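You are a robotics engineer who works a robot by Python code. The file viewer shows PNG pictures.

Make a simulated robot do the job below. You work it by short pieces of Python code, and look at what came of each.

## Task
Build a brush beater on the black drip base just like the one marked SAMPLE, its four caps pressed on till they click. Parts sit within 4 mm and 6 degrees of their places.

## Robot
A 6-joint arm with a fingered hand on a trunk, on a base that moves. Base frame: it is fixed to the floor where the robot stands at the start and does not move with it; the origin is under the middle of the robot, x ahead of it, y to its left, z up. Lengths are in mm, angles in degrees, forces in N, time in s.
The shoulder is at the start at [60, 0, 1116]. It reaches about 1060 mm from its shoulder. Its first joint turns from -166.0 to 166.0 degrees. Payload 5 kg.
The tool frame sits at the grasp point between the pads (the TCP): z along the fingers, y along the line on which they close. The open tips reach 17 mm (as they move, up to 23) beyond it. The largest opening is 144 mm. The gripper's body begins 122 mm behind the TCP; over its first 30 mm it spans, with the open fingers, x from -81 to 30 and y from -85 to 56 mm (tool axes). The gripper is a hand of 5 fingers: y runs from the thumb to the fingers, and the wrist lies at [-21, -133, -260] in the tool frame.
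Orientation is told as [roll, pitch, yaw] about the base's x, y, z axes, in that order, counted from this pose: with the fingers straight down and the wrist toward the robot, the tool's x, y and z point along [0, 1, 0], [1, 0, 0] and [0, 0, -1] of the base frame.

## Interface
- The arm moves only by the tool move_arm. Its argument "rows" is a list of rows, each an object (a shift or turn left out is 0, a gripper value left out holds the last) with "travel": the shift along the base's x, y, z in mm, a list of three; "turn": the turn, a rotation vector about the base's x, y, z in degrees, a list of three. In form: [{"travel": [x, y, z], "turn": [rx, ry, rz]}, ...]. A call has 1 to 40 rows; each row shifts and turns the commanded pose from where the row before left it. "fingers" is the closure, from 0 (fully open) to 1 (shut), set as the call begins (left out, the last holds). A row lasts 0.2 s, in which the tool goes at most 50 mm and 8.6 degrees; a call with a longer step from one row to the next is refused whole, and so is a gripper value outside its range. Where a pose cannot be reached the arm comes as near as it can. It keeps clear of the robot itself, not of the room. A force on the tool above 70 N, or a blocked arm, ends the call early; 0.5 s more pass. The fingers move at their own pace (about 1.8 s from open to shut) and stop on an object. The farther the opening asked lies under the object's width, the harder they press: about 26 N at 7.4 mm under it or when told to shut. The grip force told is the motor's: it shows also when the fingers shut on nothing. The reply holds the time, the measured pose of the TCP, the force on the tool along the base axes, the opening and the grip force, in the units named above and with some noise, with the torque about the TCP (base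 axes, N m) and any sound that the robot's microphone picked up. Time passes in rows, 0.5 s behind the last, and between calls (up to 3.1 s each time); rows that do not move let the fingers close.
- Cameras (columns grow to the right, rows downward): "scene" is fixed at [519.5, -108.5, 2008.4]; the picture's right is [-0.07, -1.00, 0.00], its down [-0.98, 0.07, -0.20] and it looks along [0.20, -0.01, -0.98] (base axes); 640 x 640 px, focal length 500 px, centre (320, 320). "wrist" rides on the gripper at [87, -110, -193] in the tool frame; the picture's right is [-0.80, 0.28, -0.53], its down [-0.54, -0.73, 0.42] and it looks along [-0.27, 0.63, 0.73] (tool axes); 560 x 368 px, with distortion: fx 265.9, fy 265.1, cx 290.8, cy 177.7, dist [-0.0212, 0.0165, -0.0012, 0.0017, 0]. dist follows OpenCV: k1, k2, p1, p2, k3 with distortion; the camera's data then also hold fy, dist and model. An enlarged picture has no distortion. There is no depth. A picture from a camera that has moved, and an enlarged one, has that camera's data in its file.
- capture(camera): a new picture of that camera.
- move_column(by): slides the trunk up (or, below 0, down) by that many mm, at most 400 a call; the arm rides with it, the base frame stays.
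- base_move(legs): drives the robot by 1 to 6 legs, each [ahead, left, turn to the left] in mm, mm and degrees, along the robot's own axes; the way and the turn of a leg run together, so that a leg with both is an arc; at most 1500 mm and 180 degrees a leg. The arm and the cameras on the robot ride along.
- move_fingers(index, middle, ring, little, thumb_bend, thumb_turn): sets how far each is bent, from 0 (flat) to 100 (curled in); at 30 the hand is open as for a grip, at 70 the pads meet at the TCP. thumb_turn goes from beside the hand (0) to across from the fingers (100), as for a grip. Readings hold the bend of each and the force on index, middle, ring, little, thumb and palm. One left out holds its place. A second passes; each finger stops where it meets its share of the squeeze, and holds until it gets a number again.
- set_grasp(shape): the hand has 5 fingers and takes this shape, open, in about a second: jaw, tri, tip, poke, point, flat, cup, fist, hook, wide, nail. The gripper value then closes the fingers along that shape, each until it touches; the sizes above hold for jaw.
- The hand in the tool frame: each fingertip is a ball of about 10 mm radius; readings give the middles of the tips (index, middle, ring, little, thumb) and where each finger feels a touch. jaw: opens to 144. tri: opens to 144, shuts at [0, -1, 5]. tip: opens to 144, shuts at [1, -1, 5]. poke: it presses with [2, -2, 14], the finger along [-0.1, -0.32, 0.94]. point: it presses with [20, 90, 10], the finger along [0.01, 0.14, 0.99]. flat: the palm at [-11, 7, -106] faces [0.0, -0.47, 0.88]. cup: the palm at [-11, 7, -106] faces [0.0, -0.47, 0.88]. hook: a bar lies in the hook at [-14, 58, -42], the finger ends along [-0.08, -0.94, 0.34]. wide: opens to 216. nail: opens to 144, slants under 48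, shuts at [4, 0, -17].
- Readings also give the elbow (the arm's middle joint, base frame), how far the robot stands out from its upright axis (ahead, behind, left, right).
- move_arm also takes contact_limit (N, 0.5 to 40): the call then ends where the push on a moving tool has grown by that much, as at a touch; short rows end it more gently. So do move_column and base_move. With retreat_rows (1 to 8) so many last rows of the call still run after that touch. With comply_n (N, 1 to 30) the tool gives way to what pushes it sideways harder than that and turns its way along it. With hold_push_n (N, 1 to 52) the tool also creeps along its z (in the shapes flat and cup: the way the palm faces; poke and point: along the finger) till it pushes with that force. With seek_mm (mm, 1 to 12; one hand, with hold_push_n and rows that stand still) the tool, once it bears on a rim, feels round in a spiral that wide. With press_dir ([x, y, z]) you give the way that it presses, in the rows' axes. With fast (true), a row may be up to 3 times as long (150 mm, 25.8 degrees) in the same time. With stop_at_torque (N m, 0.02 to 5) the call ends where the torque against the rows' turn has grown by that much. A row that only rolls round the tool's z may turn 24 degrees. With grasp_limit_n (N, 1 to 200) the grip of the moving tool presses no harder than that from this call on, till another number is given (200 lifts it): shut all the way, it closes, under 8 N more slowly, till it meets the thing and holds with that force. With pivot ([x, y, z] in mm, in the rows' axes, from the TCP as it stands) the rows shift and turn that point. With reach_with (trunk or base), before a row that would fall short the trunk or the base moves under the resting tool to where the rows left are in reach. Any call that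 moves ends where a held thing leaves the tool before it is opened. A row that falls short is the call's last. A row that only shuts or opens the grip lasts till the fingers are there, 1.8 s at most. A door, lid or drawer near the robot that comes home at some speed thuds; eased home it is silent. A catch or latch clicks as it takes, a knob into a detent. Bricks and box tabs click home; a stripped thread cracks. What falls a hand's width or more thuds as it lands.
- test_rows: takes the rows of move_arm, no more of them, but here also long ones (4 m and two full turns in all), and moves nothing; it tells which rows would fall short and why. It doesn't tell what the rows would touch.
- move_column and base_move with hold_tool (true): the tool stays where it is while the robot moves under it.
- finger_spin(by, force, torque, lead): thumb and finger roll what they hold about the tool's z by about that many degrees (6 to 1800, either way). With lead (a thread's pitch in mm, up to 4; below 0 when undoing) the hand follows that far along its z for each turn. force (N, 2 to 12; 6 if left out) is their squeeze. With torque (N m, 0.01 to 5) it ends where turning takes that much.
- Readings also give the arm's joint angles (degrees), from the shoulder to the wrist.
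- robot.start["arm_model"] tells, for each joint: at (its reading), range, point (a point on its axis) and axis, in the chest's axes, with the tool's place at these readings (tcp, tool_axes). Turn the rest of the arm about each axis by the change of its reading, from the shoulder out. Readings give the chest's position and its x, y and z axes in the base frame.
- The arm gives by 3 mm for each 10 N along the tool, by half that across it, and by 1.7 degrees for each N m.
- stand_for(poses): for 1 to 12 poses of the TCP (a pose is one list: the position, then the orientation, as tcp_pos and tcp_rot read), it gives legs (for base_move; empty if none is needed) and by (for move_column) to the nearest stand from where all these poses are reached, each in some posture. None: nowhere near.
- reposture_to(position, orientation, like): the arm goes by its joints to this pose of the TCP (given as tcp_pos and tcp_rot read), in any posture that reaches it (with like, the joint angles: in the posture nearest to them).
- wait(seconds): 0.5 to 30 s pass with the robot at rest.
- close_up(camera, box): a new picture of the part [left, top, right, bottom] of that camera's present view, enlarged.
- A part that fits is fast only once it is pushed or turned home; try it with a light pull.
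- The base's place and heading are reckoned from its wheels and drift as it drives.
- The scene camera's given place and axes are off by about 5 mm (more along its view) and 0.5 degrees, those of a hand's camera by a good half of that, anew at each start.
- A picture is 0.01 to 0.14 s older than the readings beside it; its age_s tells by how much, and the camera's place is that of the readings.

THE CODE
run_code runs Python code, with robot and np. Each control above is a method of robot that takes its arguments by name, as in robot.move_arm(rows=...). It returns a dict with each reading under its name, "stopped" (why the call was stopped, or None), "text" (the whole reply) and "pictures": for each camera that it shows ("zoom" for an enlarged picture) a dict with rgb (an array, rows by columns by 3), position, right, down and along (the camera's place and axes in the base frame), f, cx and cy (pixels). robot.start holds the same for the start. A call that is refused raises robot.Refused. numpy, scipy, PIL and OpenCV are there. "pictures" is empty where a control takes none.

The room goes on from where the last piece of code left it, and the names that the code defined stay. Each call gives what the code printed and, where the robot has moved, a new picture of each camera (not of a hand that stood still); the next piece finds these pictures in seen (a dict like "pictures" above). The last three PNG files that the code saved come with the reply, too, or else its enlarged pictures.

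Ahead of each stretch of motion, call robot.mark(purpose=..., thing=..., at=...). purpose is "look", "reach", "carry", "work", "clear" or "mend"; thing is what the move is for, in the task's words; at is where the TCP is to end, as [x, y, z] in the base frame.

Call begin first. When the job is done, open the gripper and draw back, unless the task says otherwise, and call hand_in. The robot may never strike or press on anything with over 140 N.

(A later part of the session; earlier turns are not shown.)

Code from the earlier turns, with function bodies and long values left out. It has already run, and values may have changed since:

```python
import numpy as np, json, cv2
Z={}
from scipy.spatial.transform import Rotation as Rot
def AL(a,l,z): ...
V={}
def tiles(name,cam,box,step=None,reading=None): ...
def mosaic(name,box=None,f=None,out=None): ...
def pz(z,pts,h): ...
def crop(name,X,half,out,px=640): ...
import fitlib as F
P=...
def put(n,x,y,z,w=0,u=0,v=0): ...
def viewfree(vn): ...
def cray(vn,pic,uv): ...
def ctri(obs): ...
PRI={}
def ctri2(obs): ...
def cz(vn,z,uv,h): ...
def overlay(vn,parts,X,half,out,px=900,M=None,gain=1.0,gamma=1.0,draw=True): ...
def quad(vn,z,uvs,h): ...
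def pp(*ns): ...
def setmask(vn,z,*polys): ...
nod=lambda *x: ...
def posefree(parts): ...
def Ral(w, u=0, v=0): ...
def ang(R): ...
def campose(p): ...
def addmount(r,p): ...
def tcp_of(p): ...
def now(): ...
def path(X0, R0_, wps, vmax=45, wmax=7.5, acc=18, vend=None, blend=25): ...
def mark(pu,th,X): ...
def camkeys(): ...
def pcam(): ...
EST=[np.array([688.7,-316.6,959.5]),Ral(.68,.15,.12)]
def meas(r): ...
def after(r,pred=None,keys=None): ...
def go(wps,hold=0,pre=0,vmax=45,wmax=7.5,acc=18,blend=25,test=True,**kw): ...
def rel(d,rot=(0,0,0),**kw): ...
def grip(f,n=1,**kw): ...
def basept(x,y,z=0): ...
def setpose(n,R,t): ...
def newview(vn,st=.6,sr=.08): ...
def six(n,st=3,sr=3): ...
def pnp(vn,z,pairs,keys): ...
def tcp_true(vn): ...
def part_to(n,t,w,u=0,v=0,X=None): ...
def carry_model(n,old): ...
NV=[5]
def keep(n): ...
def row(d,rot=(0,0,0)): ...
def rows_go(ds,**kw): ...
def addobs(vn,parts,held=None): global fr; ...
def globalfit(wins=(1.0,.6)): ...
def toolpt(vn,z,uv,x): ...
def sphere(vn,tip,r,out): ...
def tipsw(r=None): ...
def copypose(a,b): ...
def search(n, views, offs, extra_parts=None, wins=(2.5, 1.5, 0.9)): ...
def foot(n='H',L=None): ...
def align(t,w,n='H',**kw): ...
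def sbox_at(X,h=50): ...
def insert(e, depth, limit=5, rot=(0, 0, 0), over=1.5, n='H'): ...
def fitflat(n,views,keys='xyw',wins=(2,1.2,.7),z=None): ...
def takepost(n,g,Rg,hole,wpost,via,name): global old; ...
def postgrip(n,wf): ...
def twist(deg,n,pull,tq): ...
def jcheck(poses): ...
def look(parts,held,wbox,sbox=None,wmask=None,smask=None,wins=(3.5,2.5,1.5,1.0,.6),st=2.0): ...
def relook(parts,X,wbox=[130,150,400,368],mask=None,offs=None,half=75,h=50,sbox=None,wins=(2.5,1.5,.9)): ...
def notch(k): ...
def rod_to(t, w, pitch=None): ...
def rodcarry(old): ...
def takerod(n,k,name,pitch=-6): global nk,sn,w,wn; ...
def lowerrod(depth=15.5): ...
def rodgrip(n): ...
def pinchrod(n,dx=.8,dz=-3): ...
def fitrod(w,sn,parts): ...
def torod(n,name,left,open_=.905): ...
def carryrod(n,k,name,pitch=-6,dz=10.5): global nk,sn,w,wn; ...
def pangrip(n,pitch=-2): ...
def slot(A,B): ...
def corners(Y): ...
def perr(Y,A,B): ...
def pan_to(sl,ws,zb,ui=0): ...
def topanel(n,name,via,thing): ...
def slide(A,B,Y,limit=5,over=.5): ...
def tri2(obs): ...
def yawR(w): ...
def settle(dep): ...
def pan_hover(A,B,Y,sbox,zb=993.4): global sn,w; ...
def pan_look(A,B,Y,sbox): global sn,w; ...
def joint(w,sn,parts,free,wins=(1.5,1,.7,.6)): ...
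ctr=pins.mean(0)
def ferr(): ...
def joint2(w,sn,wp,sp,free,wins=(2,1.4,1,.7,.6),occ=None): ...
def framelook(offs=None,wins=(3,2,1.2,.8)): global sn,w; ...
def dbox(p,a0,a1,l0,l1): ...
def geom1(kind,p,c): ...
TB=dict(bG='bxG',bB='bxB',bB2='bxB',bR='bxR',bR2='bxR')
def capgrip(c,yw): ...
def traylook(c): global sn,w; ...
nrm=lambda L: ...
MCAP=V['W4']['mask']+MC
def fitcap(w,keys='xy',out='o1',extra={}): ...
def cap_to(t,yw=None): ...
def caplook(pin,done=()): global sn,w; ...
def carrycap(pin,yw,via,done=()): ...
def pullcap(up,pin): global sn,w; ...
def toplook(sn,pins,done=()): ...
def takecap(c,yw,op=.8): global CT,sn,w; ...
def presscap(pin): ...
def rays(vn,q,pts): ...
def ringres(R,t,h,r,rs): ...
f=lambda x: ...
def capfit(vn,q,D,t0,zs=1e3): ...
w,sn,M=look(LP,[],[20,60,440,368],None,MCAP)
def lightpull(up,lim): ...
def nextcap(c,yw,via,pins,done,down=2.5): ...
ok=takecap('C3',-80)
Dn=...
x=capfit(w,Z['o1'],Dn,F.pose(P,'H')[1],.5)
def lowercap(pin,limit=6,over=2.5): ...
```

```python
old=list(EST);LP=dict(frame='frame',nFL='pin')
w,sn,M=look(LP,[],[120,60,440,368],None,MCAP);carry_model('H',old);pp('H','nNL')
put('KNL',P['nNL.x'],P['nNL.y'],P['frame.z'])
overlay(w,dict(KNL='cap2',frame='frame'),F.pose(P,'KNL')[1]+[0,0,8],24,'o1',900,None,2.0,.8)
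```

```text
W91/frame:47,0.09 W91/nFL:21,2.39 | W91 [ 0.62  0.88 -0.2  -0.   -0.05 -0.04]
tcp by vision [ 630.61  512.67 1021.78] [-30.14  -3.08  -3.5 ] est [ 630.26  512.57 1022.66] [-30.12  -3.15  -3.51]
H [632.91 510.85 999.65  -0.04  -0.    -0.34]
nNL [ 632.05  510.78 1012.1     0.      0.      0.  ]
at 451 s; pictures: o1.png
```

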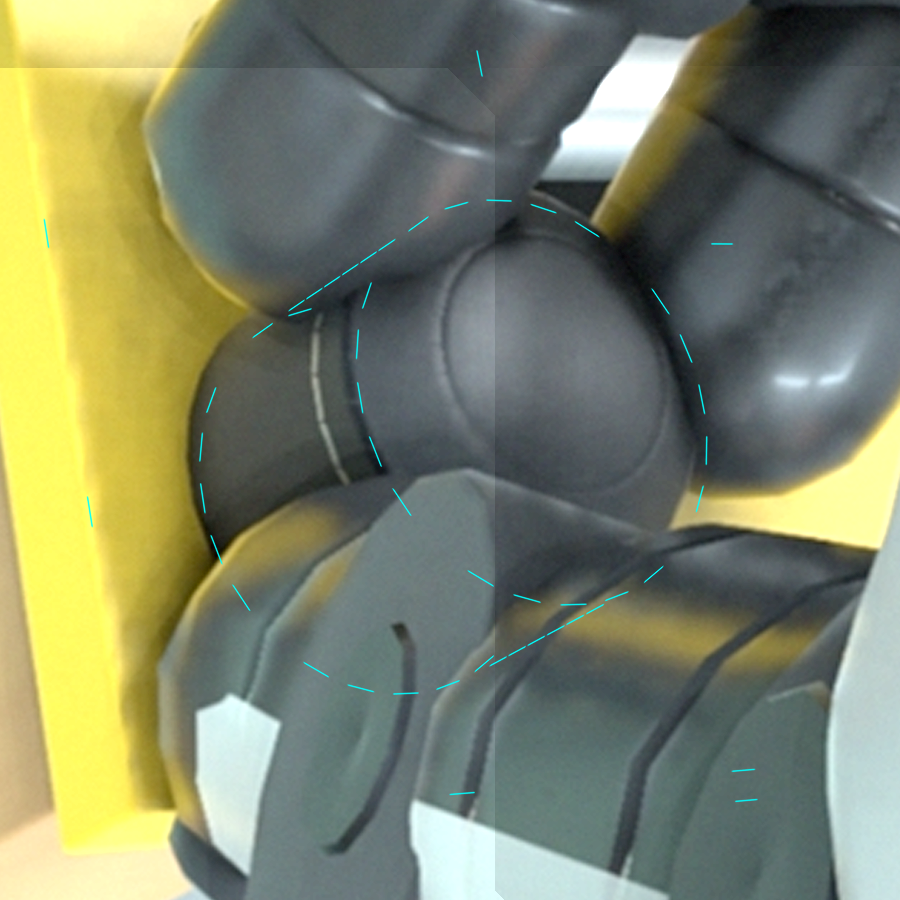

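```python
mark('work','cap',EST[0]+[0,0,1]);r=lightpull(2.2,3);print(r.get('touch'),r['finger forces'])
```

```text
t 452.1 stopped: stopped in row 5: the force on the tool changed by as much as was asked; the commanded pose now lies on the row's line, as far along as the tool got al [ 630.01  513.54 1023.5 ] wrist_force [-1.3, -1.4, -1.8] | moment [-0.05, 0.08, 0.0] | grip_width 10.1 | gripper_force 25.9 | finger forces [18.6, 23.0, 0.0, 0.0, 24.3, 0.0] | joint angles [-46.4, 12.6, 0.0, 90.5, -72.9, 100.8, 69.7]
   extra {'touch': [[9.8, 8.1, 5.4], [-7.4, 9.4, 10.4], None, None, [0.1, -9.1, 4.3]], "joints allow a turn about the tool's z of": [50.0, -190.0], 'stopped in row 5': "the force on the tool changed by as much as was asked; the commanded pose now lies on the row's line, as far along as the tool got"}
   meas [ 629.79  513.13 1022.72] [-30.07  -3.39  -3.36] err [-0.82  0.46 -1.27] [-0.31  0.14  0.05] chest z 990.0
rose 0.9 [-1.3, -1.4, -1.8] None heard None stopped in row 5: the force on the tool changed by as much as was asked; the commanded pose now lies on the row's line, as far along as the tool got
[[9.8, 8.1, 5.4], [-7.4, 9.4, 10.4], None, None, [0.1, -9.1, 4.3]] [18.6, 23.0, 0.0, 0.0, 24.3, 0.0]
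at 452 s; pictures: scene, wrist
```

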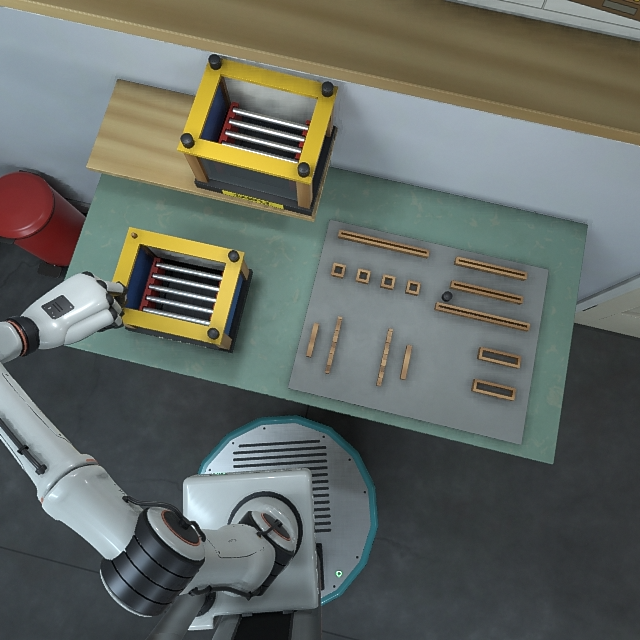

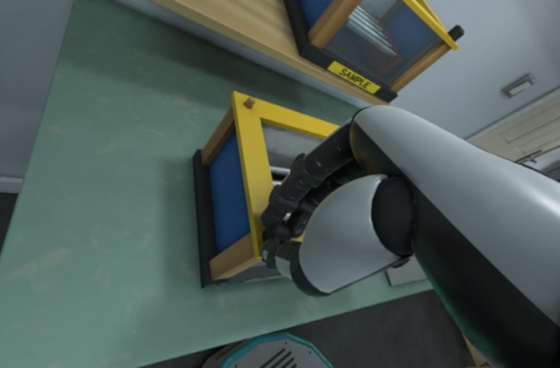

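```python
def nextcap(c,yw,via,pins,done,op=.8):
    h=[];mark('clear','cap',EST[0]+[0,0,40]);r=grip(op);h.append(r.get('heard'))
    g,Rg=capgrip(c,yw);mark('reach','cap',g);X=EST[0];y0=ang(EST[1])[0]
    Ry=lambda f:F.rv((0,0,(y0-yw)*(1-f)))@Rg
    wps=[(X+[0,0,42],EST[1])]+[(p,Ry(f)) for p,f in via]+[(g+[0,5,75],Rg),(g+[0,0,30],Rg)]
    r=go(wps,acc=10,blend=20,hold=1);h.append(r.get('heard'));print(r['fingertips'],'heard',h)
    traylook(c);toplook(sn,pins,done)
g,Rg=capgrip('C0',76);X=EST[0];Ry=lambda f:F.rv((0,0,-106*(1-f)))@Rg
via=[((730,300,1066),.3),((800,60,1045),.7)]
wps=[(X+[0,0,42],EST[1])]+[(p,Ry(f)) for p,f in via]+[(g+[0,5,75],Rg),(g,Rg),(g+[0,0,45],Rg),((830,0,1010),Ry(.8)),((800,200,1066),Ry(.55)),((798,515,1064),Ry(.38)),((798,515,1020),Ry(.38))]
tr=robot.test_rows(rows=path(*EST,wps,100,15,100,blend=5))['text'];print(tr)
if 'every row' in tr: nextcap('C0',76,via,['nFL'],['nFR','nNR','nNL'],op=.81)
```

```text
every row is in reach
fingertips at the last pose, as now bent (base frame): [[929.0, 262.0, 1016.0], [929.0, 236.0, 1016.0], [901.0, 215.0, 1113.0], [898.0, 199.0, 1119.0], [900.0, 252.0, 1016.0]]
t 453.6 stopped: None al [ 629.93  514.14 1023.3 ] wrist_force [-0.5, 0.4, -0.5] | moment [0.01, 0.01, 0.0] | grip_width 30.2 | gripper_force 0.1 | finger forces [0.0, 0.1, 0.1, 0.0, 0.1, 0.0] | joint angles [-46.4, 12.5, 0.0, 90.5, -72.9, 100.7, 69.9]
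   extra {'mean force': [-0.16, -0.33, -0.43], "joints allow a turn about the tool's z of": [50.0, -190.0]}
   meas [ 629.58  513.77 1022.77] [-30.02  -3.28  -3.41] err [-0.21  0.64  0.05] [ 0.1  -0.04  0.06] chest z 990.0
   tips [[12.9, 24.4, 4.8], [-12.4, 24.2, 4.7], [-35.7, -8.7, -80.2], [-51.2, -11.8, -90.3], [-0.6, -25.2, 4.8]]
t 459.9 stopped: None al [ 872.88 -178.32  906.  ] wrist_force [0.0, 0.8, 0.3] | moment [-0.01, 0.01, 0.0] | grip_width 30.2 | gripper_force 0.1 | finger forces [0.0, 0.0, 0.0, 0.0, 0.1, 0.1] | joint angles [53.1, 60.2, 0.0, 31.5, -8.3, 128.6, -154.0]
   extra {"joints allow a turn about the tool's z of": [100.0, 0.0]}
   meas [ 872.55 -178.63  905.9 ] [75.97  3.06 -0.49] err [ 0.39 -0.81 -0.5 ] [ 0.15  0.24 -0.02] chest z 990.4
[[12.9, 24.4, 4.8], [-12.4, 24.2, 4.7], [-35.0, -10.3, -79.3], [-51.5, -12.4, -88.4], [-0.6, -25.2, 4.8]] heard [None, None]
W92/bG:32,0.39 W92/bB:14,0.80 W92/bB2:13,0.26 W92/bR:3,0.29 W92/C0:26,1.29 | W92 [ 0.68 -0.18 -0.26  0.12  0.08  0.06]
tcp by vision [ 872.55 -178.61  905.59] [76.09  3.07 -0.4 ] est [ 872.36 -178.22  906.15] [75.99  2.99 -0.61]
[[ 865.28 -151.2   899.61]
 [ 889.79 -157.48  899.54]
 [ 866.47 -202.52  896.86]] [ 872.08 -175.65  853.35]
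S92/frame:111,0.22 frame [718.01 405.35 999.15   1.29   0.07  -0.11]
S92/nFL:22,0.39 nFL [ 798.04  514.93 1012.1     0.      0.      0.  ]
S92/KFR:36,0.20 KFR [804.42 299.61 999.15   0.     0.     0.  ]
S92/KNR:45,0.24 KNR [638.24 294.73 999.15   0.     0.     0.  ]
S92/KNL:45,0.22 KNL [632.4  511.57 999.15   0.     0.     0.  ]
at 460 s; pictures: scene, wrist, o1.png, o2.png
```

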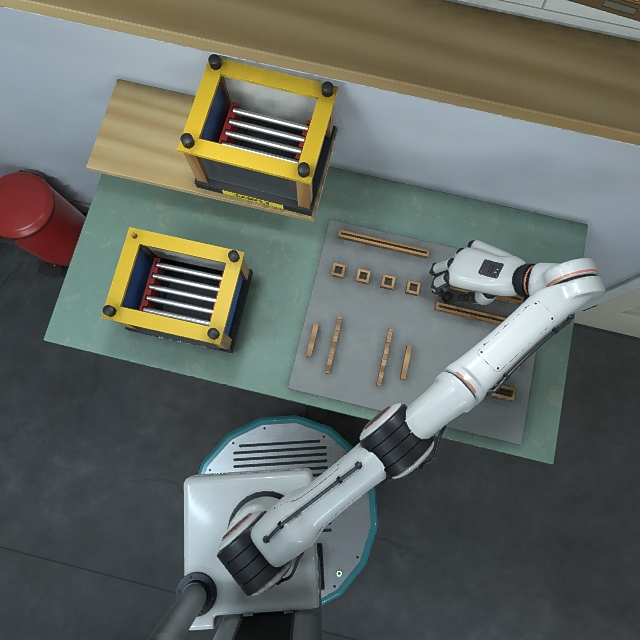

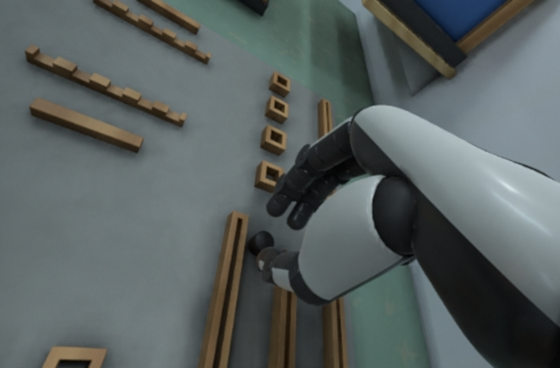

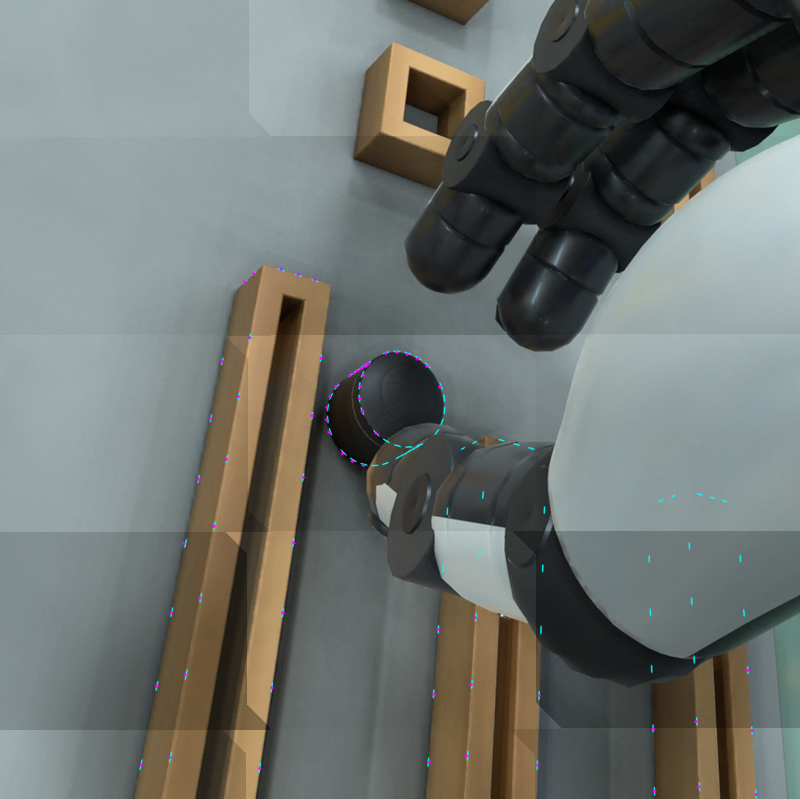

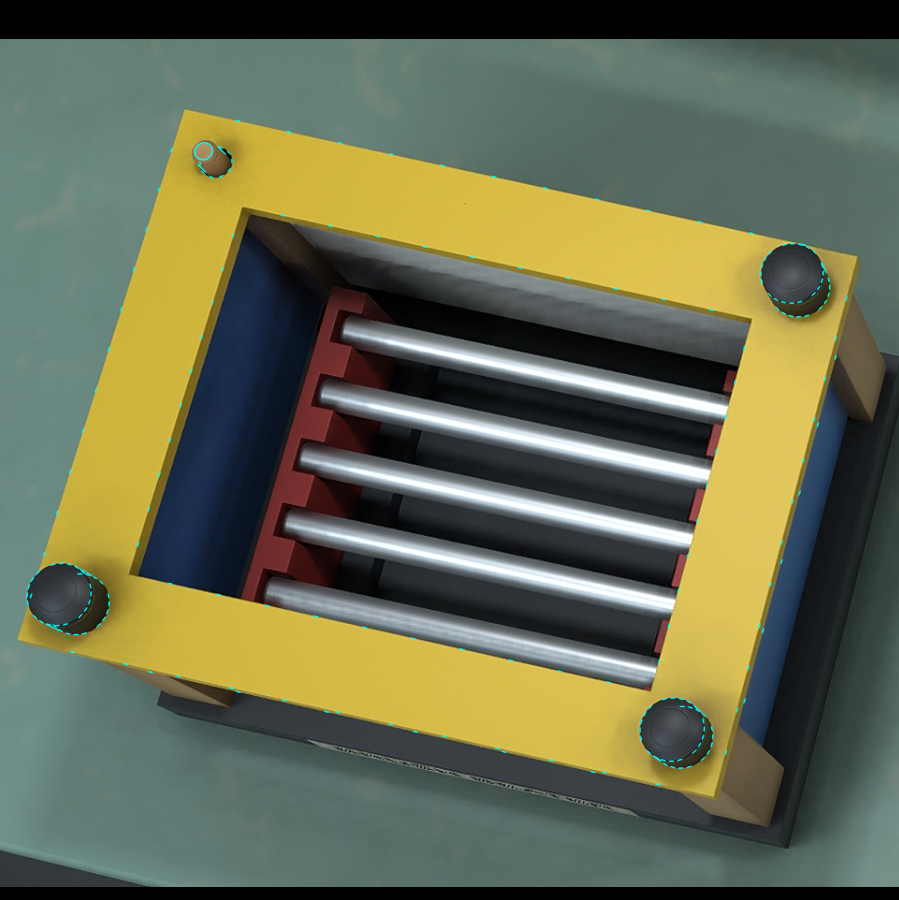

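```python
capgrip0=capgrip
def capgrip(c,yw):
    X,R=capgrip0(c,yw);return X+[.7,0,.6],R
ok=takecap('C0',76,op=.81);print(ok)
if ok:
    del TB['C0'];carrycap('nFL',10,[((830,0,1010),.3),((800,200,1066),.7)],done=['nFR','nNR','nNL'])
```

```text
t 461.5 stopped: None al [ 872.3  -176.82  876.6 ] wrist_force [0.6, 0.7, -0.3] | moment [0.02, -0.01, -0.01] | grip_width 30.2 | gripper_force 0.0 | finger forces [0.1, 0.0, 0.0, 0.0, 0.0, 0.0] | joint angles [53.0, 59.8, 0.0, 36.2, -5.4, 123.1, -153.2]
   extra {"joints allow a turn about the tool's z of": [90.0, 0.0]}
   meas [ 872.81 -176.83  876.71] [76.02  2.98 -0.45] err [-0.05  0.99 -0.29] [0.07 0.27 0.03] chest z 990.4
[[12.9, 24.4, 4.8], [-12.4, 24.2, 4.7], [-35.0, -10.3, -79.3], [-51.5, -12.4, -88.4], [-0.6, -25.2, 4.8]] None
t 463.2 stopped: None al [ 872.33 -176.92  876.8 ] wrist_force [-0.1, -0.1, 0.1] | moment [0.05, 0.02, 0.03] | grip_width 12.6 | gripper_force 25.7 | finger forces [13.1, 9.2, 0.0, 0.1, 21.7, 0.0] | joint angles [53.0, 59.7, 0.0, 36.3, -5.4, 123.0, -153.2]
   extra {'mean force': [-0.01, 0.11, -0.04], 'touch': [[8.8, 9.6, 5.0], [-7.4, 9.3, 6.9], None, None, [0.3, -8.5, 4.4]], "joints allow a turn about the tool's z of": [90.0, 0.0]}
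   meas [ 872.83 -176.93  876.9 ] [76.02  2.96 -0.53] err [-0.01  0.39  0.05] [0.01 0.06 0.01] chest z 990.4
   tips [[13.1, 16.4, 5.7], [-14.5, 13.3, 3.3], [-34.9, -8.9, -88.1], [-51.7, -9.2, -95.6], [0.4, -16.4, 2.6]]
[[8.8, 9.6, 5.0], [-7.4, 9.3, 6.9], None, None, [0.3, -8.5, 4.4]]
W93/bG:31,0.42 W93/bB:13,0.76 W93/bB2:16,0.14 W93/bR:3,0.11 | W93 [-0.43 -1.03 -0.2   0.03  0.1  -0.01]
tcp by vision [ 872.57 -177.91  876.65] [76.02  2.98 -0.43] est [ 872.83 -177.13  876.88] [76.01  2.95 -0.56]
[(6.6, [872.4, -175.0]), (5.6, [872.5, -175.0]), (5.6, [872.5, -175.0]), (5.6, [872.5, -175.0]), (5.5, [872.5, -175.0])]
W93/H:11,0.38
H [ 872.45 -174.97  853.35    0.      0.      0.  ]
cap bottom in tool [ 0.71  1.6  23.42]
True
t 468.8 stopped: None al [ 796.69  514.27 1040.8 ] wrist_force [0.7, 0.1, -0.4] | moment [0.02, 0.01, -0.02] | grip_width 11.8 | gripper_force 26.0 | finger forces [14.9, 11.2, 0.0, 0.0, 22.4, 0.1] | joint angles [-25.0, 14.4, 0.0, 85.1, -42.7, 56.8, 29.9]
   extra {'mean force': [0.11, 0.19, -0.18], 'touch': [[8.0, 9.8, 4.9], [-7.5, 8.0, 6.5], None, None, [0.1, -9.1, 3.8]], "joints allow a turn about the tool's z of": [80.0, -110.0]}
   meas [ 796.22  513.9  1039.81] [ 9.96  0.3  -2.97] err [0.81 0.28 0.41] [-0.52 -0.07 -0.05] chest z 990.2
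[[12.4, 15.1, 5.6], [-14.4, 12.1, 4.5], [-35.5, -6.2, -92.8], [-52.1, -8.0, -100.5], [0.3, -16.8, 3.3]] [[8.0, 9.8, 4.9], [-7.5, 8.0, 6.5], None, None, [0.1, -9.1, 3.8]]
W94/frame:35,0.16 W94/rR:12,0.25 W94/k2:5,0.35 W94/k3:15,0.49 W94/k4:23,0.19 W94/white:2,0.79 | W94 [ 1.    0.18  0.49  0.   -0.01 -0.05]
tcp by vision [ 796.7   513.59 1039.32] [ 9.88  0.35 -2.84] est [ 795.81  513.76 1039.61] [ 9.98  0.56 -2.93]
[(8.1, [798.9, 514.5]), (8.1, [798.9, 514.5]), (8.1, [798.9, 514.5]), (8.1, [798.9, 514.5]), (8.1, [798.9, 514.5])]
W94/H:10,0.30
H [ 798.9   514.48 1016.01  -66.16   -0.47    0.06]
cap bottom in tool [ 0.55  1.16 23.4 ]
fit - carried [-0.41 -0.23  0.  ]
cap - pin top [ 0.86 -0.45  3.91]
at 469 s; pictures: scene, wrist, o2.png, o1.png, o3.png
```

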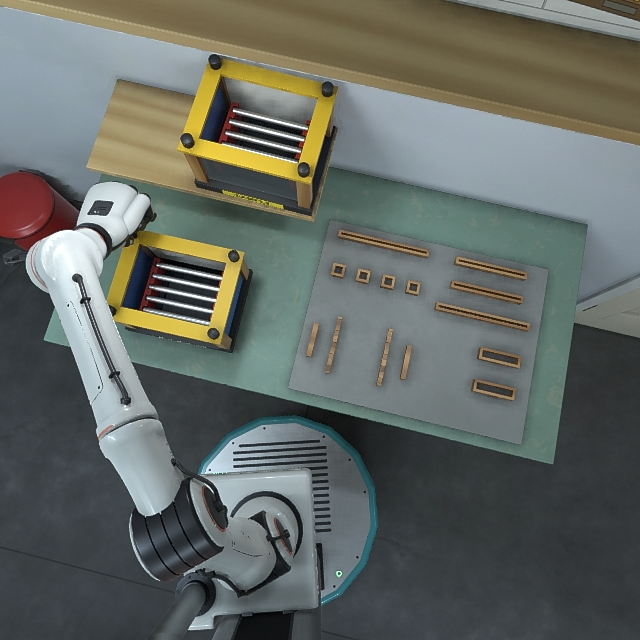

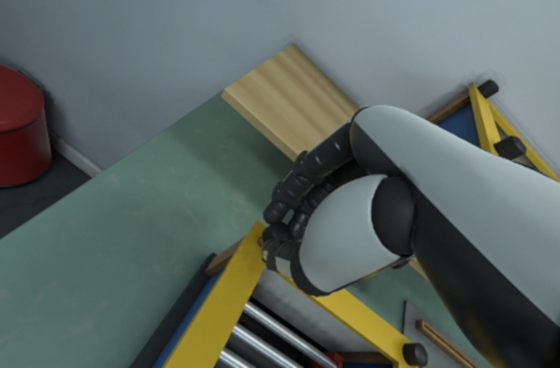

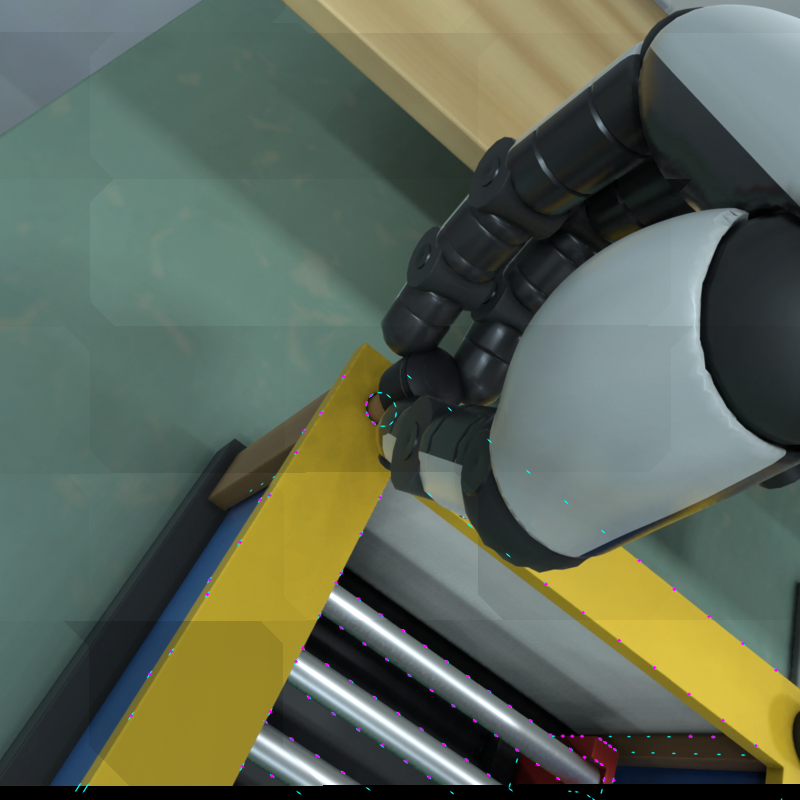

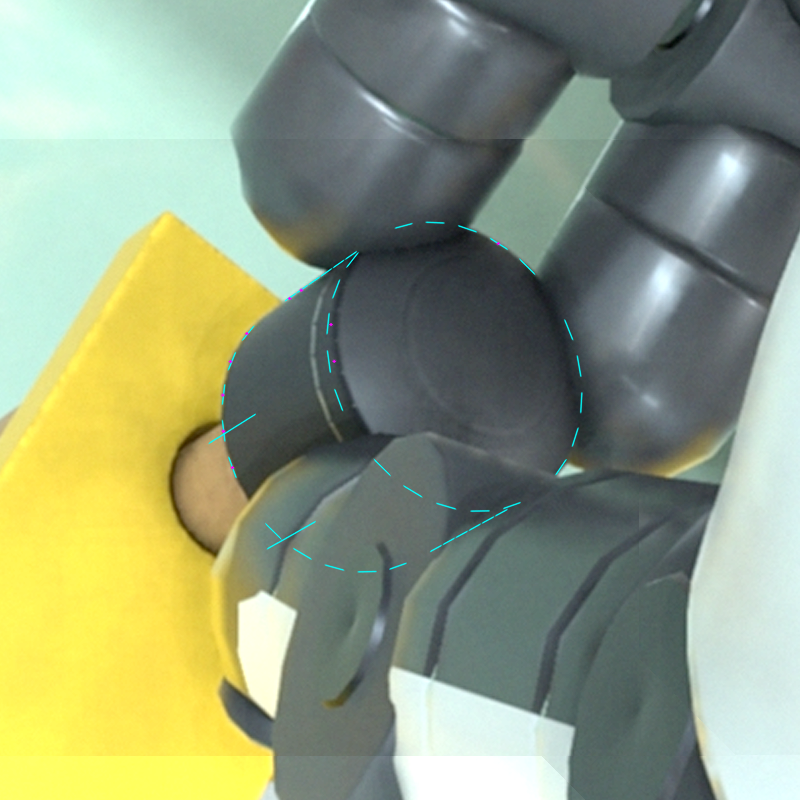

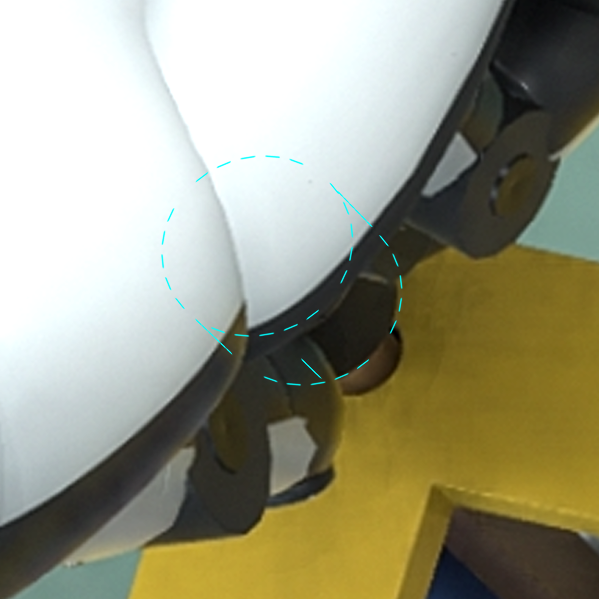

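```python
Dn=dict(ring=[(430,262),(408,295),(406,345),(428,395),(470,425),(510,430)],up=[(350,270),(337,310),(338,360),(355,410),(370,432),(475,232),(505,247),(535,274),(574,450),(560,472)],gro=[(326,285),(314,330),(315,370),(327,412),(340,438)],bot=[(255,325),(232,360),(222,405),(226,450),(245,495)])
x=capfit(w,Z['o1'],Dn,F.pose(P,'H')[1],.5);put('H',*x[:3],0,x[3],x[4])
if abs(x[3])<4 and abs(x[4])<4: r=lowercap('nFL')
```

```text
bottom [ 798.13  514.42 1016.18] tilt [-0.68  4.36] rms 0.15 sd [0.3  0.14 0.4  0.34 0.34]
at 469 s; pictures: none, as the robot has not moved
```

```python
put('H',798.4,514.45,1016.1,0,-.6,3.4)
r=lowercap('nFL')
```

```text
(array([-1.74,  0.24, -1.15]), array([ 0.6, -3.4,  0. ]))
t 471.8 stopped: None al [ 792.83  511.89 1023.2 ] wrist_force [1.1, 0.0, 3.5] | moment [0.01, 0.17, 0.01] | grip_width 11.9 | gripper_force 25.9 | finger forces [17.5, 12.0, 0.1, 0.0, 27.5, 0.0] | joint angles [-25.8, 12.7, 0.0, 90.9, -46.4, 50.5, 37.8]
   extra {'touch': [[7.9, 9.1, 4.9], [-9.0, 7.0, 6.4], None, None, [0.1, -12.2, 7.4]], "joints allow a turn about the tool's z of": [90.0, -120.0], 'heard': 'snap'}
   meas [ 793.13  512.31 1022.38] [ 9.91  1.1  -5.92] err [-1.83 -1.52  2.66] [0.15 0.31 0.05] chest z 990.2
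cap bottom over frame 0.1 [[12.5, 14.2, 4.8], [-14.4, 12.1, 4.5], [-35.5, -6.2, -92.8], [-52.1, -8.0, -100.5], [-0.7, -18.2, 2.6]] [[7.9, 9.1, 4.9], [-9.0, 7.0, 6.4], None, None, [0.1, -12.2, 7.4]] heard snap [1.1, 0.0, 3.5]
at 472 s; pictures: scene, wrist
```

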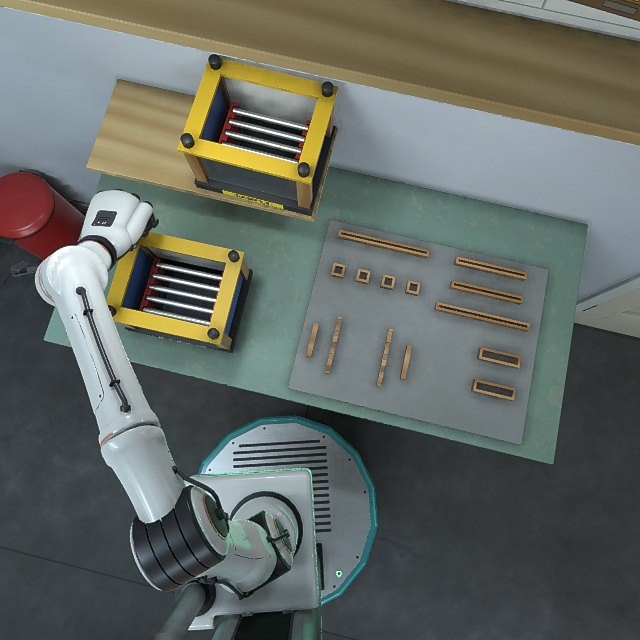

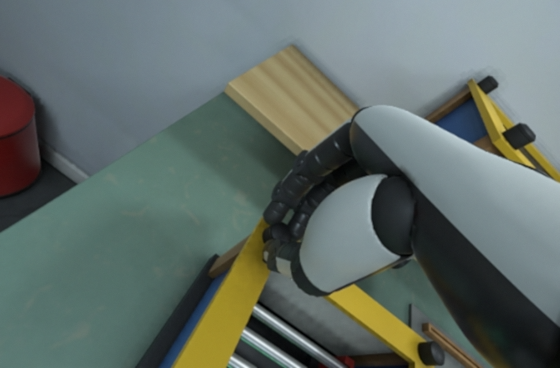

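```python
mark('work','cap',EST[0]+[0,0,1]);r=lightpull(4.4,5.5);print(r.get('touch'))
```

```text
t 473.9 stopped: None al [ 793.8   513.46 1024.8 ] wrist_force [0.4, 0.2, -3.8] | moment [0.0, 0.09, 0.08] | grip_width 10.8 | gripper_force 25.5 | finger forces [16.4, 9.7, 0.1, 0.0, 23.4, 0.0] | joint angles [-26.0, 12.6, 0.0, 90.9, -46.8, 50.7, 37.8]
   extra {'mean force': [0.28, -0.06, -2.74], 'touch': [[8.8, 9.1, 5.4], [-8.9, 8.1, 5.9], None, None, [-0.3, -10.3, 4.6]], "joints allow a turn about the tool's z of": [80.0, -120.0]}
   meas [ 794.16  512.94 1024.76] [10.03  0.86 -6.1 ] err [ 1.03  0.63 -2.01] [-0.25 -0.18  0.1 ] chest z 990.2
rose 2.4 [0.4, 0.2, -3.8] [0.28, -0.06, -2.74] heard None None
[[8.8, 9.1, 5.4], [-8.9, 8.1, 5.9], None, None, [-0.3, -10.3, 4.6]]
at 474 s; pictures: scene, wrist
```

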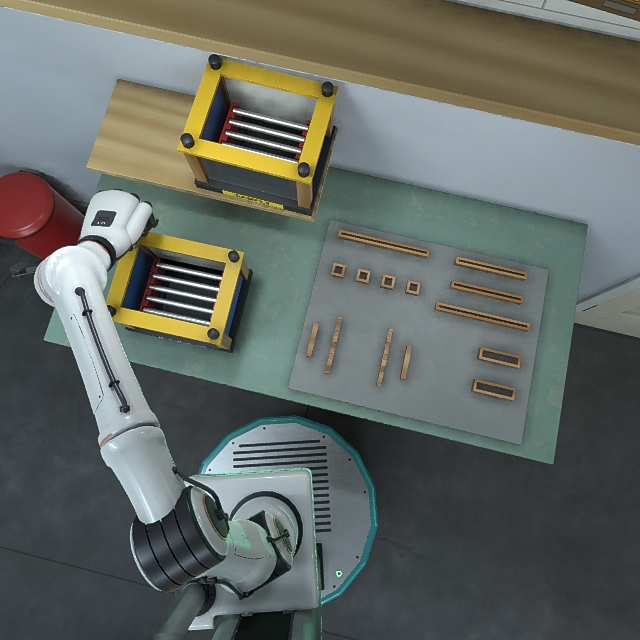

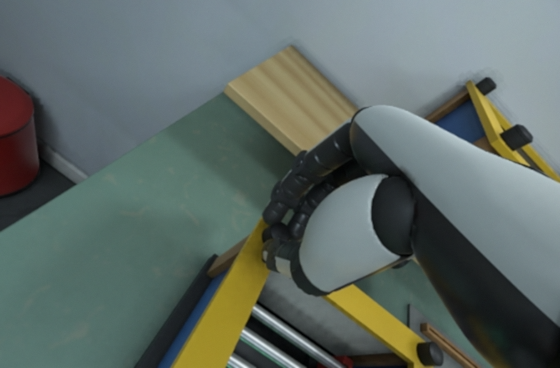

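```python
h=[];r=rows_go([[0,0,-1.8],[0,0,-1.2]]);h.append(r.get('heard'))
fin=np.array([770,130,1135.]);mark('clear','brush beater',fin)
r=grip(.8);h.append(r.get('heard'));X=EST[0]
r=go([(X+[0,0,60],EST[1])],acc=14);h.append(r.get('heard'))
r=go([((780,400,1125),Ral(22,0,0)),(fin,Ral(60,0,0))],acc=13,blend=30,hold=1,fingers=0.0);h.append(r.get('heard'));print(h)
NV[0]+=1;sn=f'S{NV[0]}';tiles(sn,'scene',[90,45,350,365]);toplook(sn,[],['nFR','nNR','nNL','nFL'])
overlay(sn,{},[850,400,1050],300,'o3',1100)
```

```text
t 474.7 stopped: None al [ 793.87  513.58 1023.7 ] wrist_force [1.2, 1.1, 2.2] | moment [0.0, 0.16, 0.03] | grip_width 10.9 | gripper_force 26.1 | finger forces [17.2, 10.0, 0.0, 0.0, 27.1, 0.1] | joint angles [-25.9, 12.6, 0.0, 91.0, -46.7, 50.4, 38.0]
   extra {'touch': [[8.5, 9.1, 4.0], [-8.8, 8.3, 6.5], None, None, [1.1, -10.8, 7.3]], "joints allow a turn about the tool's z of": [90.0, -120.0]}
   meas [ 793.94  513.03 1023.21] [10.09  0.93 -6.12] err [-0.22  0.09  1.44] [ 0.05 -0.03  0.07] chest z 990.3
t 476.2 stopped: None al [ 795.   513.  1024.8] wrist_force [1.5, 0.1, 4.3] | moment [0.1, 0.1, -0.01] | grip_width 32.2 | gripper_force 0.1 | finger forces [0.0, 0.1, 0.1, 0.0, 4.8, 0.1] | joint angles [-25.9, 12.6, 0.0, 91.0, -46.8, 50.4, 38.1]
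   extra {'mean force': [1.27, 0.28, 3.23], 'touch': [None, None, None, None, [5.5, -31.9, 17.2]], "joints allow a turn about the tool's z of": [90.0, -120.0]}
   meas [ 794.33  512.75 1024.36] [ 9.96  1.05 -6.21] err [ 0.28 -0.24  1.88] [ 0.16 -0.1  -0.09] chest z 990.2
   tips [[12.0, 23.6, 5.9], [-13.0, 25.2, 5.0], [-35.5, -8.7, -81.2], [-52.7, -11.2, -90.6], [0.5, -27.7, 3.9]]
t 477.4 stopped: None al [ 794.07  511.97 1082.1 ] wrist_force [0.1, -0.5, -0.5] | moment [0.0, 0.01, -0.02] | grip_width 27.3 | gripper_force 0.0 | finger forces [0.0, 0.0, 0.0, 0.0, 0.0, 0.0] | joint angles [-26.0, 11.6, 0.0, 84.1, -45.4, 58.4, 30.1]
   extra {"joints allow a turn about the tool's z of": [70.0, -110.0]}
   meas [ 792.65  511.61 1081.81] [ 9.95  0.93 -6.23] err [-1.69 -1.15 -2.55] [-0.11 -0.02 -0.02] chest z 990.2
t 481.2 stopped: None al [ 771.14  130.48 1135.5 ] wrist_force [-0.6, -0.1, -0.5] | moment [0.0, 0.0, 0.04] | grip_width 137.7 | gripper_force 0.1 | finger forces [0.0, 0.0, 0.0, 0.0, 0.0, 0.0] | joint angles [29.6, 4.4, 0.0, 83.2, 5.8, 97.4, -103.8]
   extra {"joints allow a turn about the tool's z of": [170.0, -50.0]}
   meas [ 771.14  130.38 1135.29] [59.89 -0.03  0.04] err [1.14 0.38 0.29] [-0.03  0.04 -0.11] chest z 989.8
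[None, None, None, None]
S95/frame:104,0.20 frame [717.5  405.49 999.15   1.54   0.07  -0.11]
S95/KFR:36,0.24 KFR [804.29 299.44 999.15   0.     0.     0.  ]
S95/KNR:45,0.27 KNR [638.25 294.65 999.15   0.     0.     0.  ]
S95/KNL:46,0.25 KNL [631.94 511.48 999.15   0.     0.     0.  ]
S95/KFL:43,0.17 KFL [797.95 515.57 999.15   0.     0.     0.  ]
at 482 s; pictures: scene, wrist, o2.png, o3.png
```

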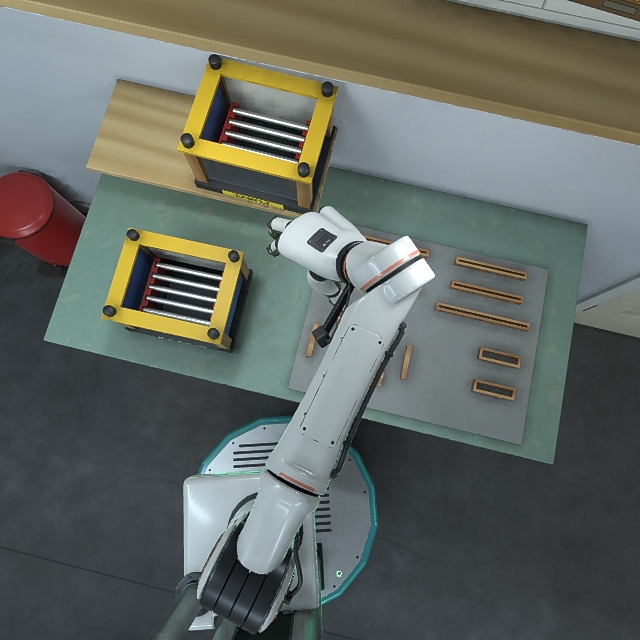

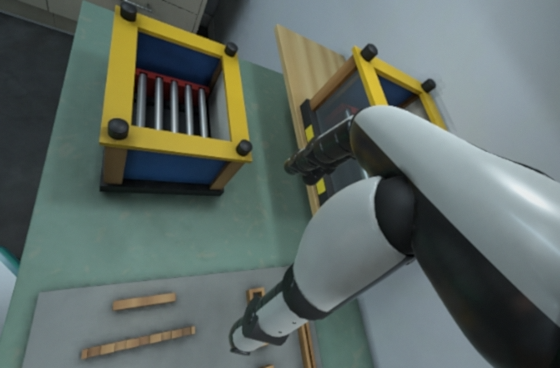

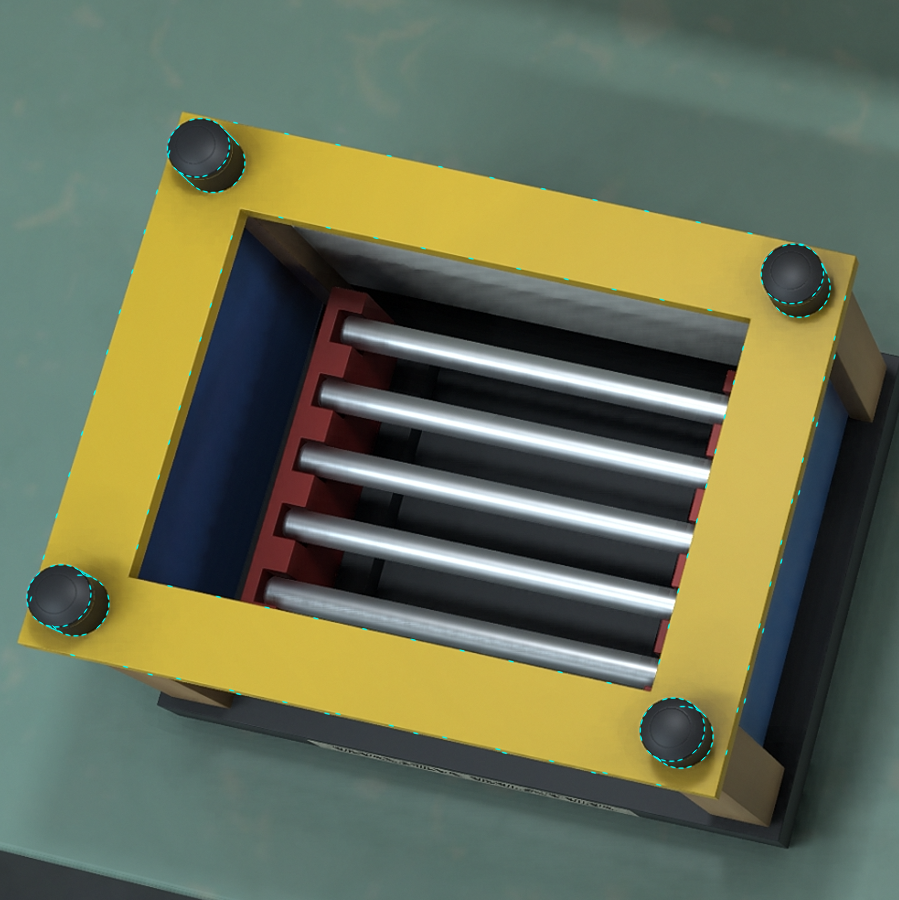

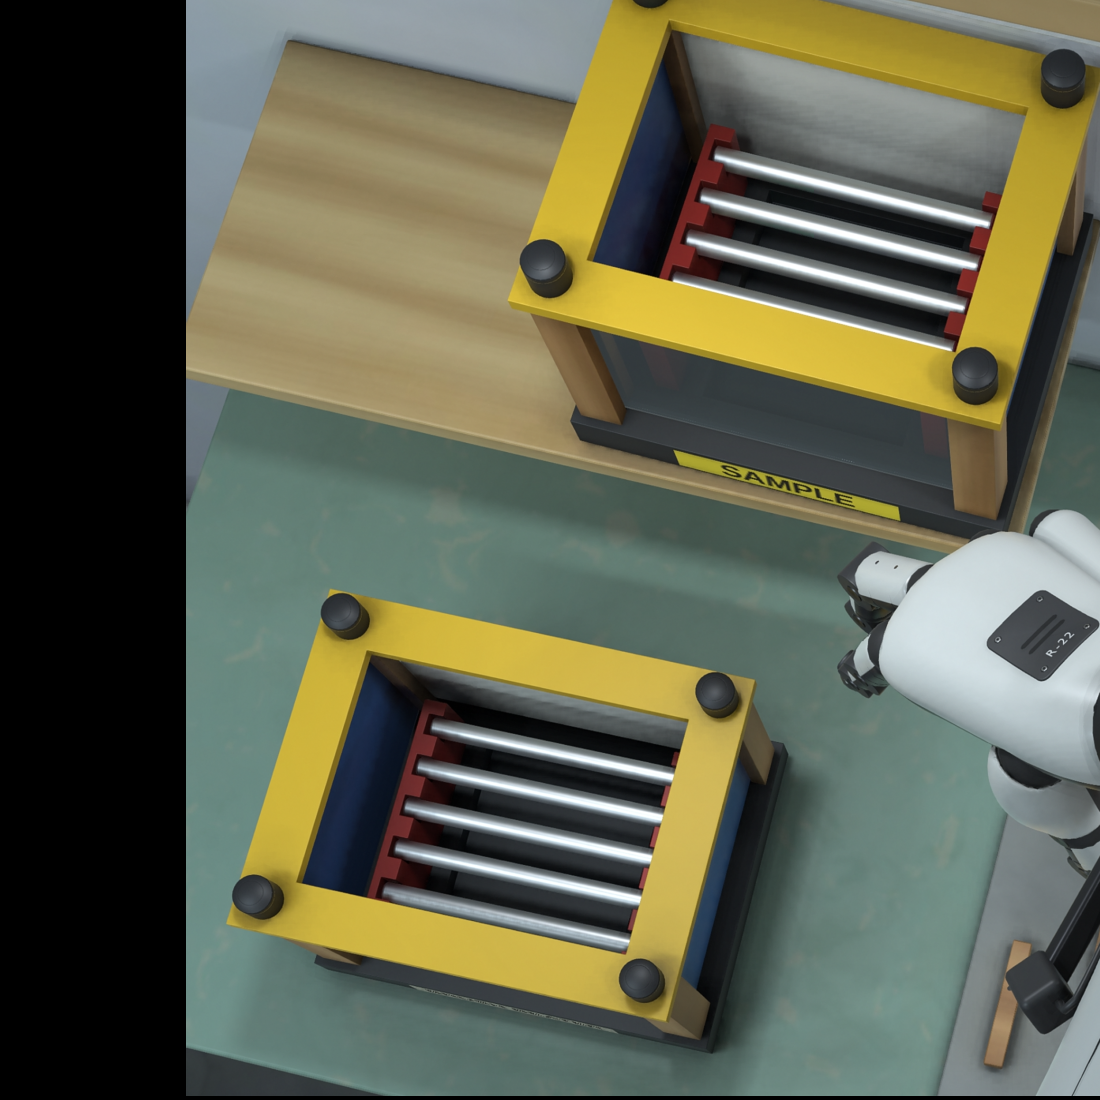

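```python
KP={k:'cap2' for k in('KFL','KFR','KNL','KNR')}
LP=dict(base='base',qFR='postin',qNR='postin',rL='rackin',frame='frame',blR='short',**{f'k{i}':'rod' for i in range(5)})
w,s_,M=look(LP,[],[80,0,280,215],None,V['W3']['mask'])
ALL=dict(LP,**KP);keys=[w+'.'+a+c for a in 'tr' for c in '012']+six('frame',3,2)
for k in KP: six(k,3,2);keys+=[k+'.x',k+'.y',k+'.z']
SPp=dict(frame='frame',**KP)
for win in(1.5,1,.7):
    M=F.measure(P,V,{w:ALL,sn:SPp},win);sd=F.solve(P,V,M,keys,PRI,it=4,c=win)
print(F.report(P,V,M));pp('frame');Rf,tf=F.pose(P,'frame')
for k in KP: print(k,'in frame axes',Rf.T@(F.pose(P,k)[1]-tf),'sd z %.2f'%sd[k+'.z'])
print('frame over base',P['frame.z']-P['ft']-871)
overlay(w,ALL,ctr+[0,-20,-30],160,'o1',1100,None,1.4,draw=False)
```

```text
W96/base:32,0.75 W96/qFR:33,0.87 W96/qNR:20,1.32 W96/rL:74,0.37 W96/frame:91,0.28 W96/k0:18,0.42 W96/k1:18,0.26 W96/k2:18,0.32 W96/k3:18,0.35 W96/k4:18,0.36 | W96 [ 0.01 -0.43  0.04  0.08 -0.06 -0.01]
tcp by vision [ 771.13  130.28 1135.52] [59.86 -0.04  0.04] est [ 770.57  130.19 1135.14] [59.94 -0.02  0.02]
W96/base:29,0.79 W96/qFR:33,1.17 W96/qNR:20,0.85 W96/rL:74,0.39 W96/frame:91,0.12 W96/k0:18,0.46 W96/k1:18,0.26 W96/k2:18,0.32 W96/k3:18,0.35 W96/k4:18,0.32 W96/KFL:44,0.33 W96/KFR:42,0.16 W96/KNL:43,0.61 W96/KNR:43,0.26 S95/frame:97,0.13 S95/KFL:43,0.17 S95/KFR:36,0.29 S95/KNL:46,0.17 S95/KNR:45,0.23
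frame [717.44 405.37 999.55   1.53  -0.11  -0.05]
KFL in frame axes [ 83.25 107.66   0.5 ] sd z 0.24
KFR in frame axes [  83.71 -108.54    0.59] sd z 0.43
KNL in frame axes [-82.73 108.06   0.44] sd z 0.24
KNR in frame axes [ -82.26 -108.86    0.59] sd z 0.38
frame over base 120.85884153067661
at 484 s; pictures: o1.png
```

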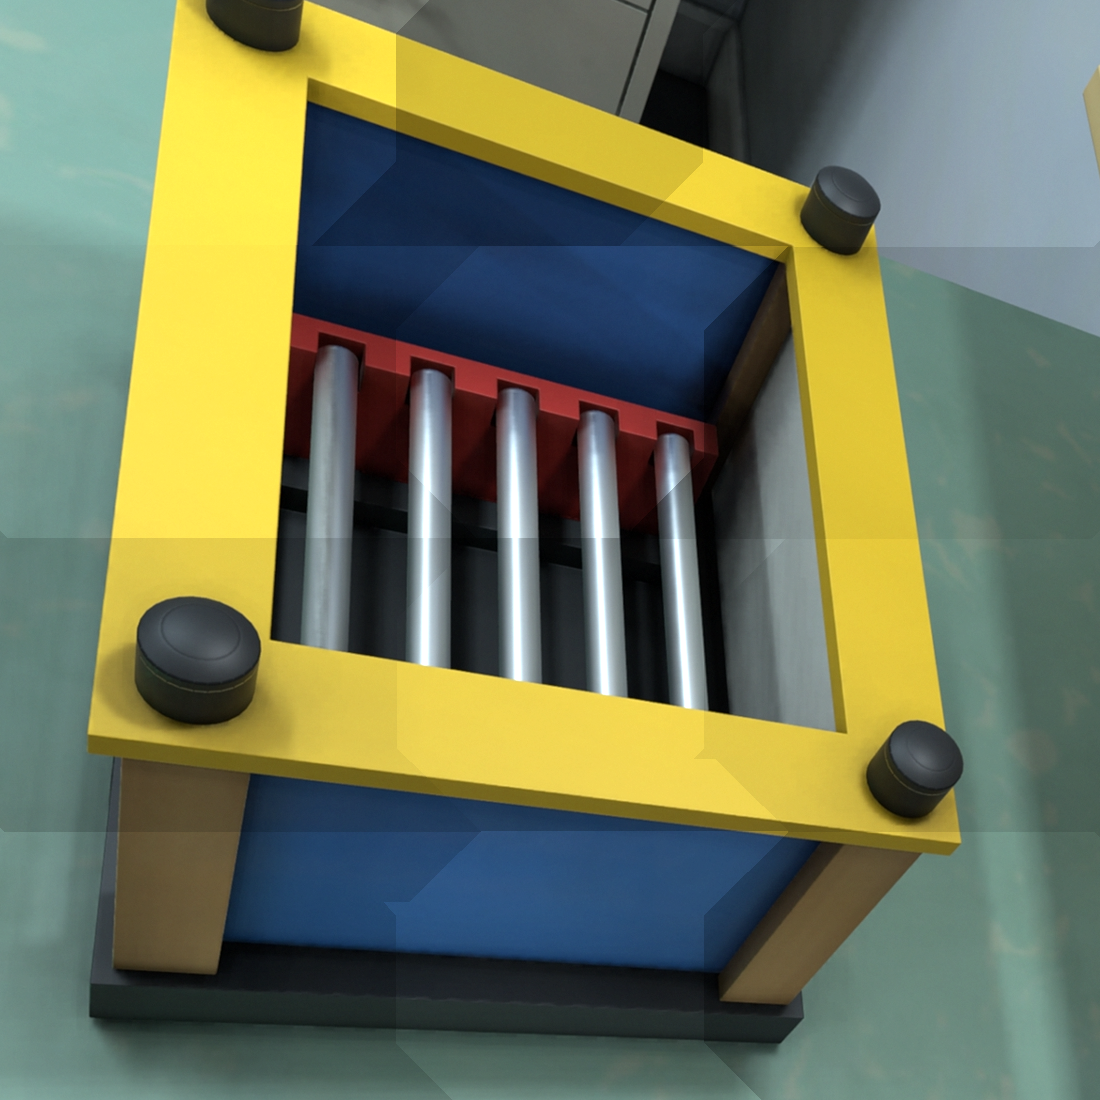

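Request:
hand_in()

```text
Handed in.
```

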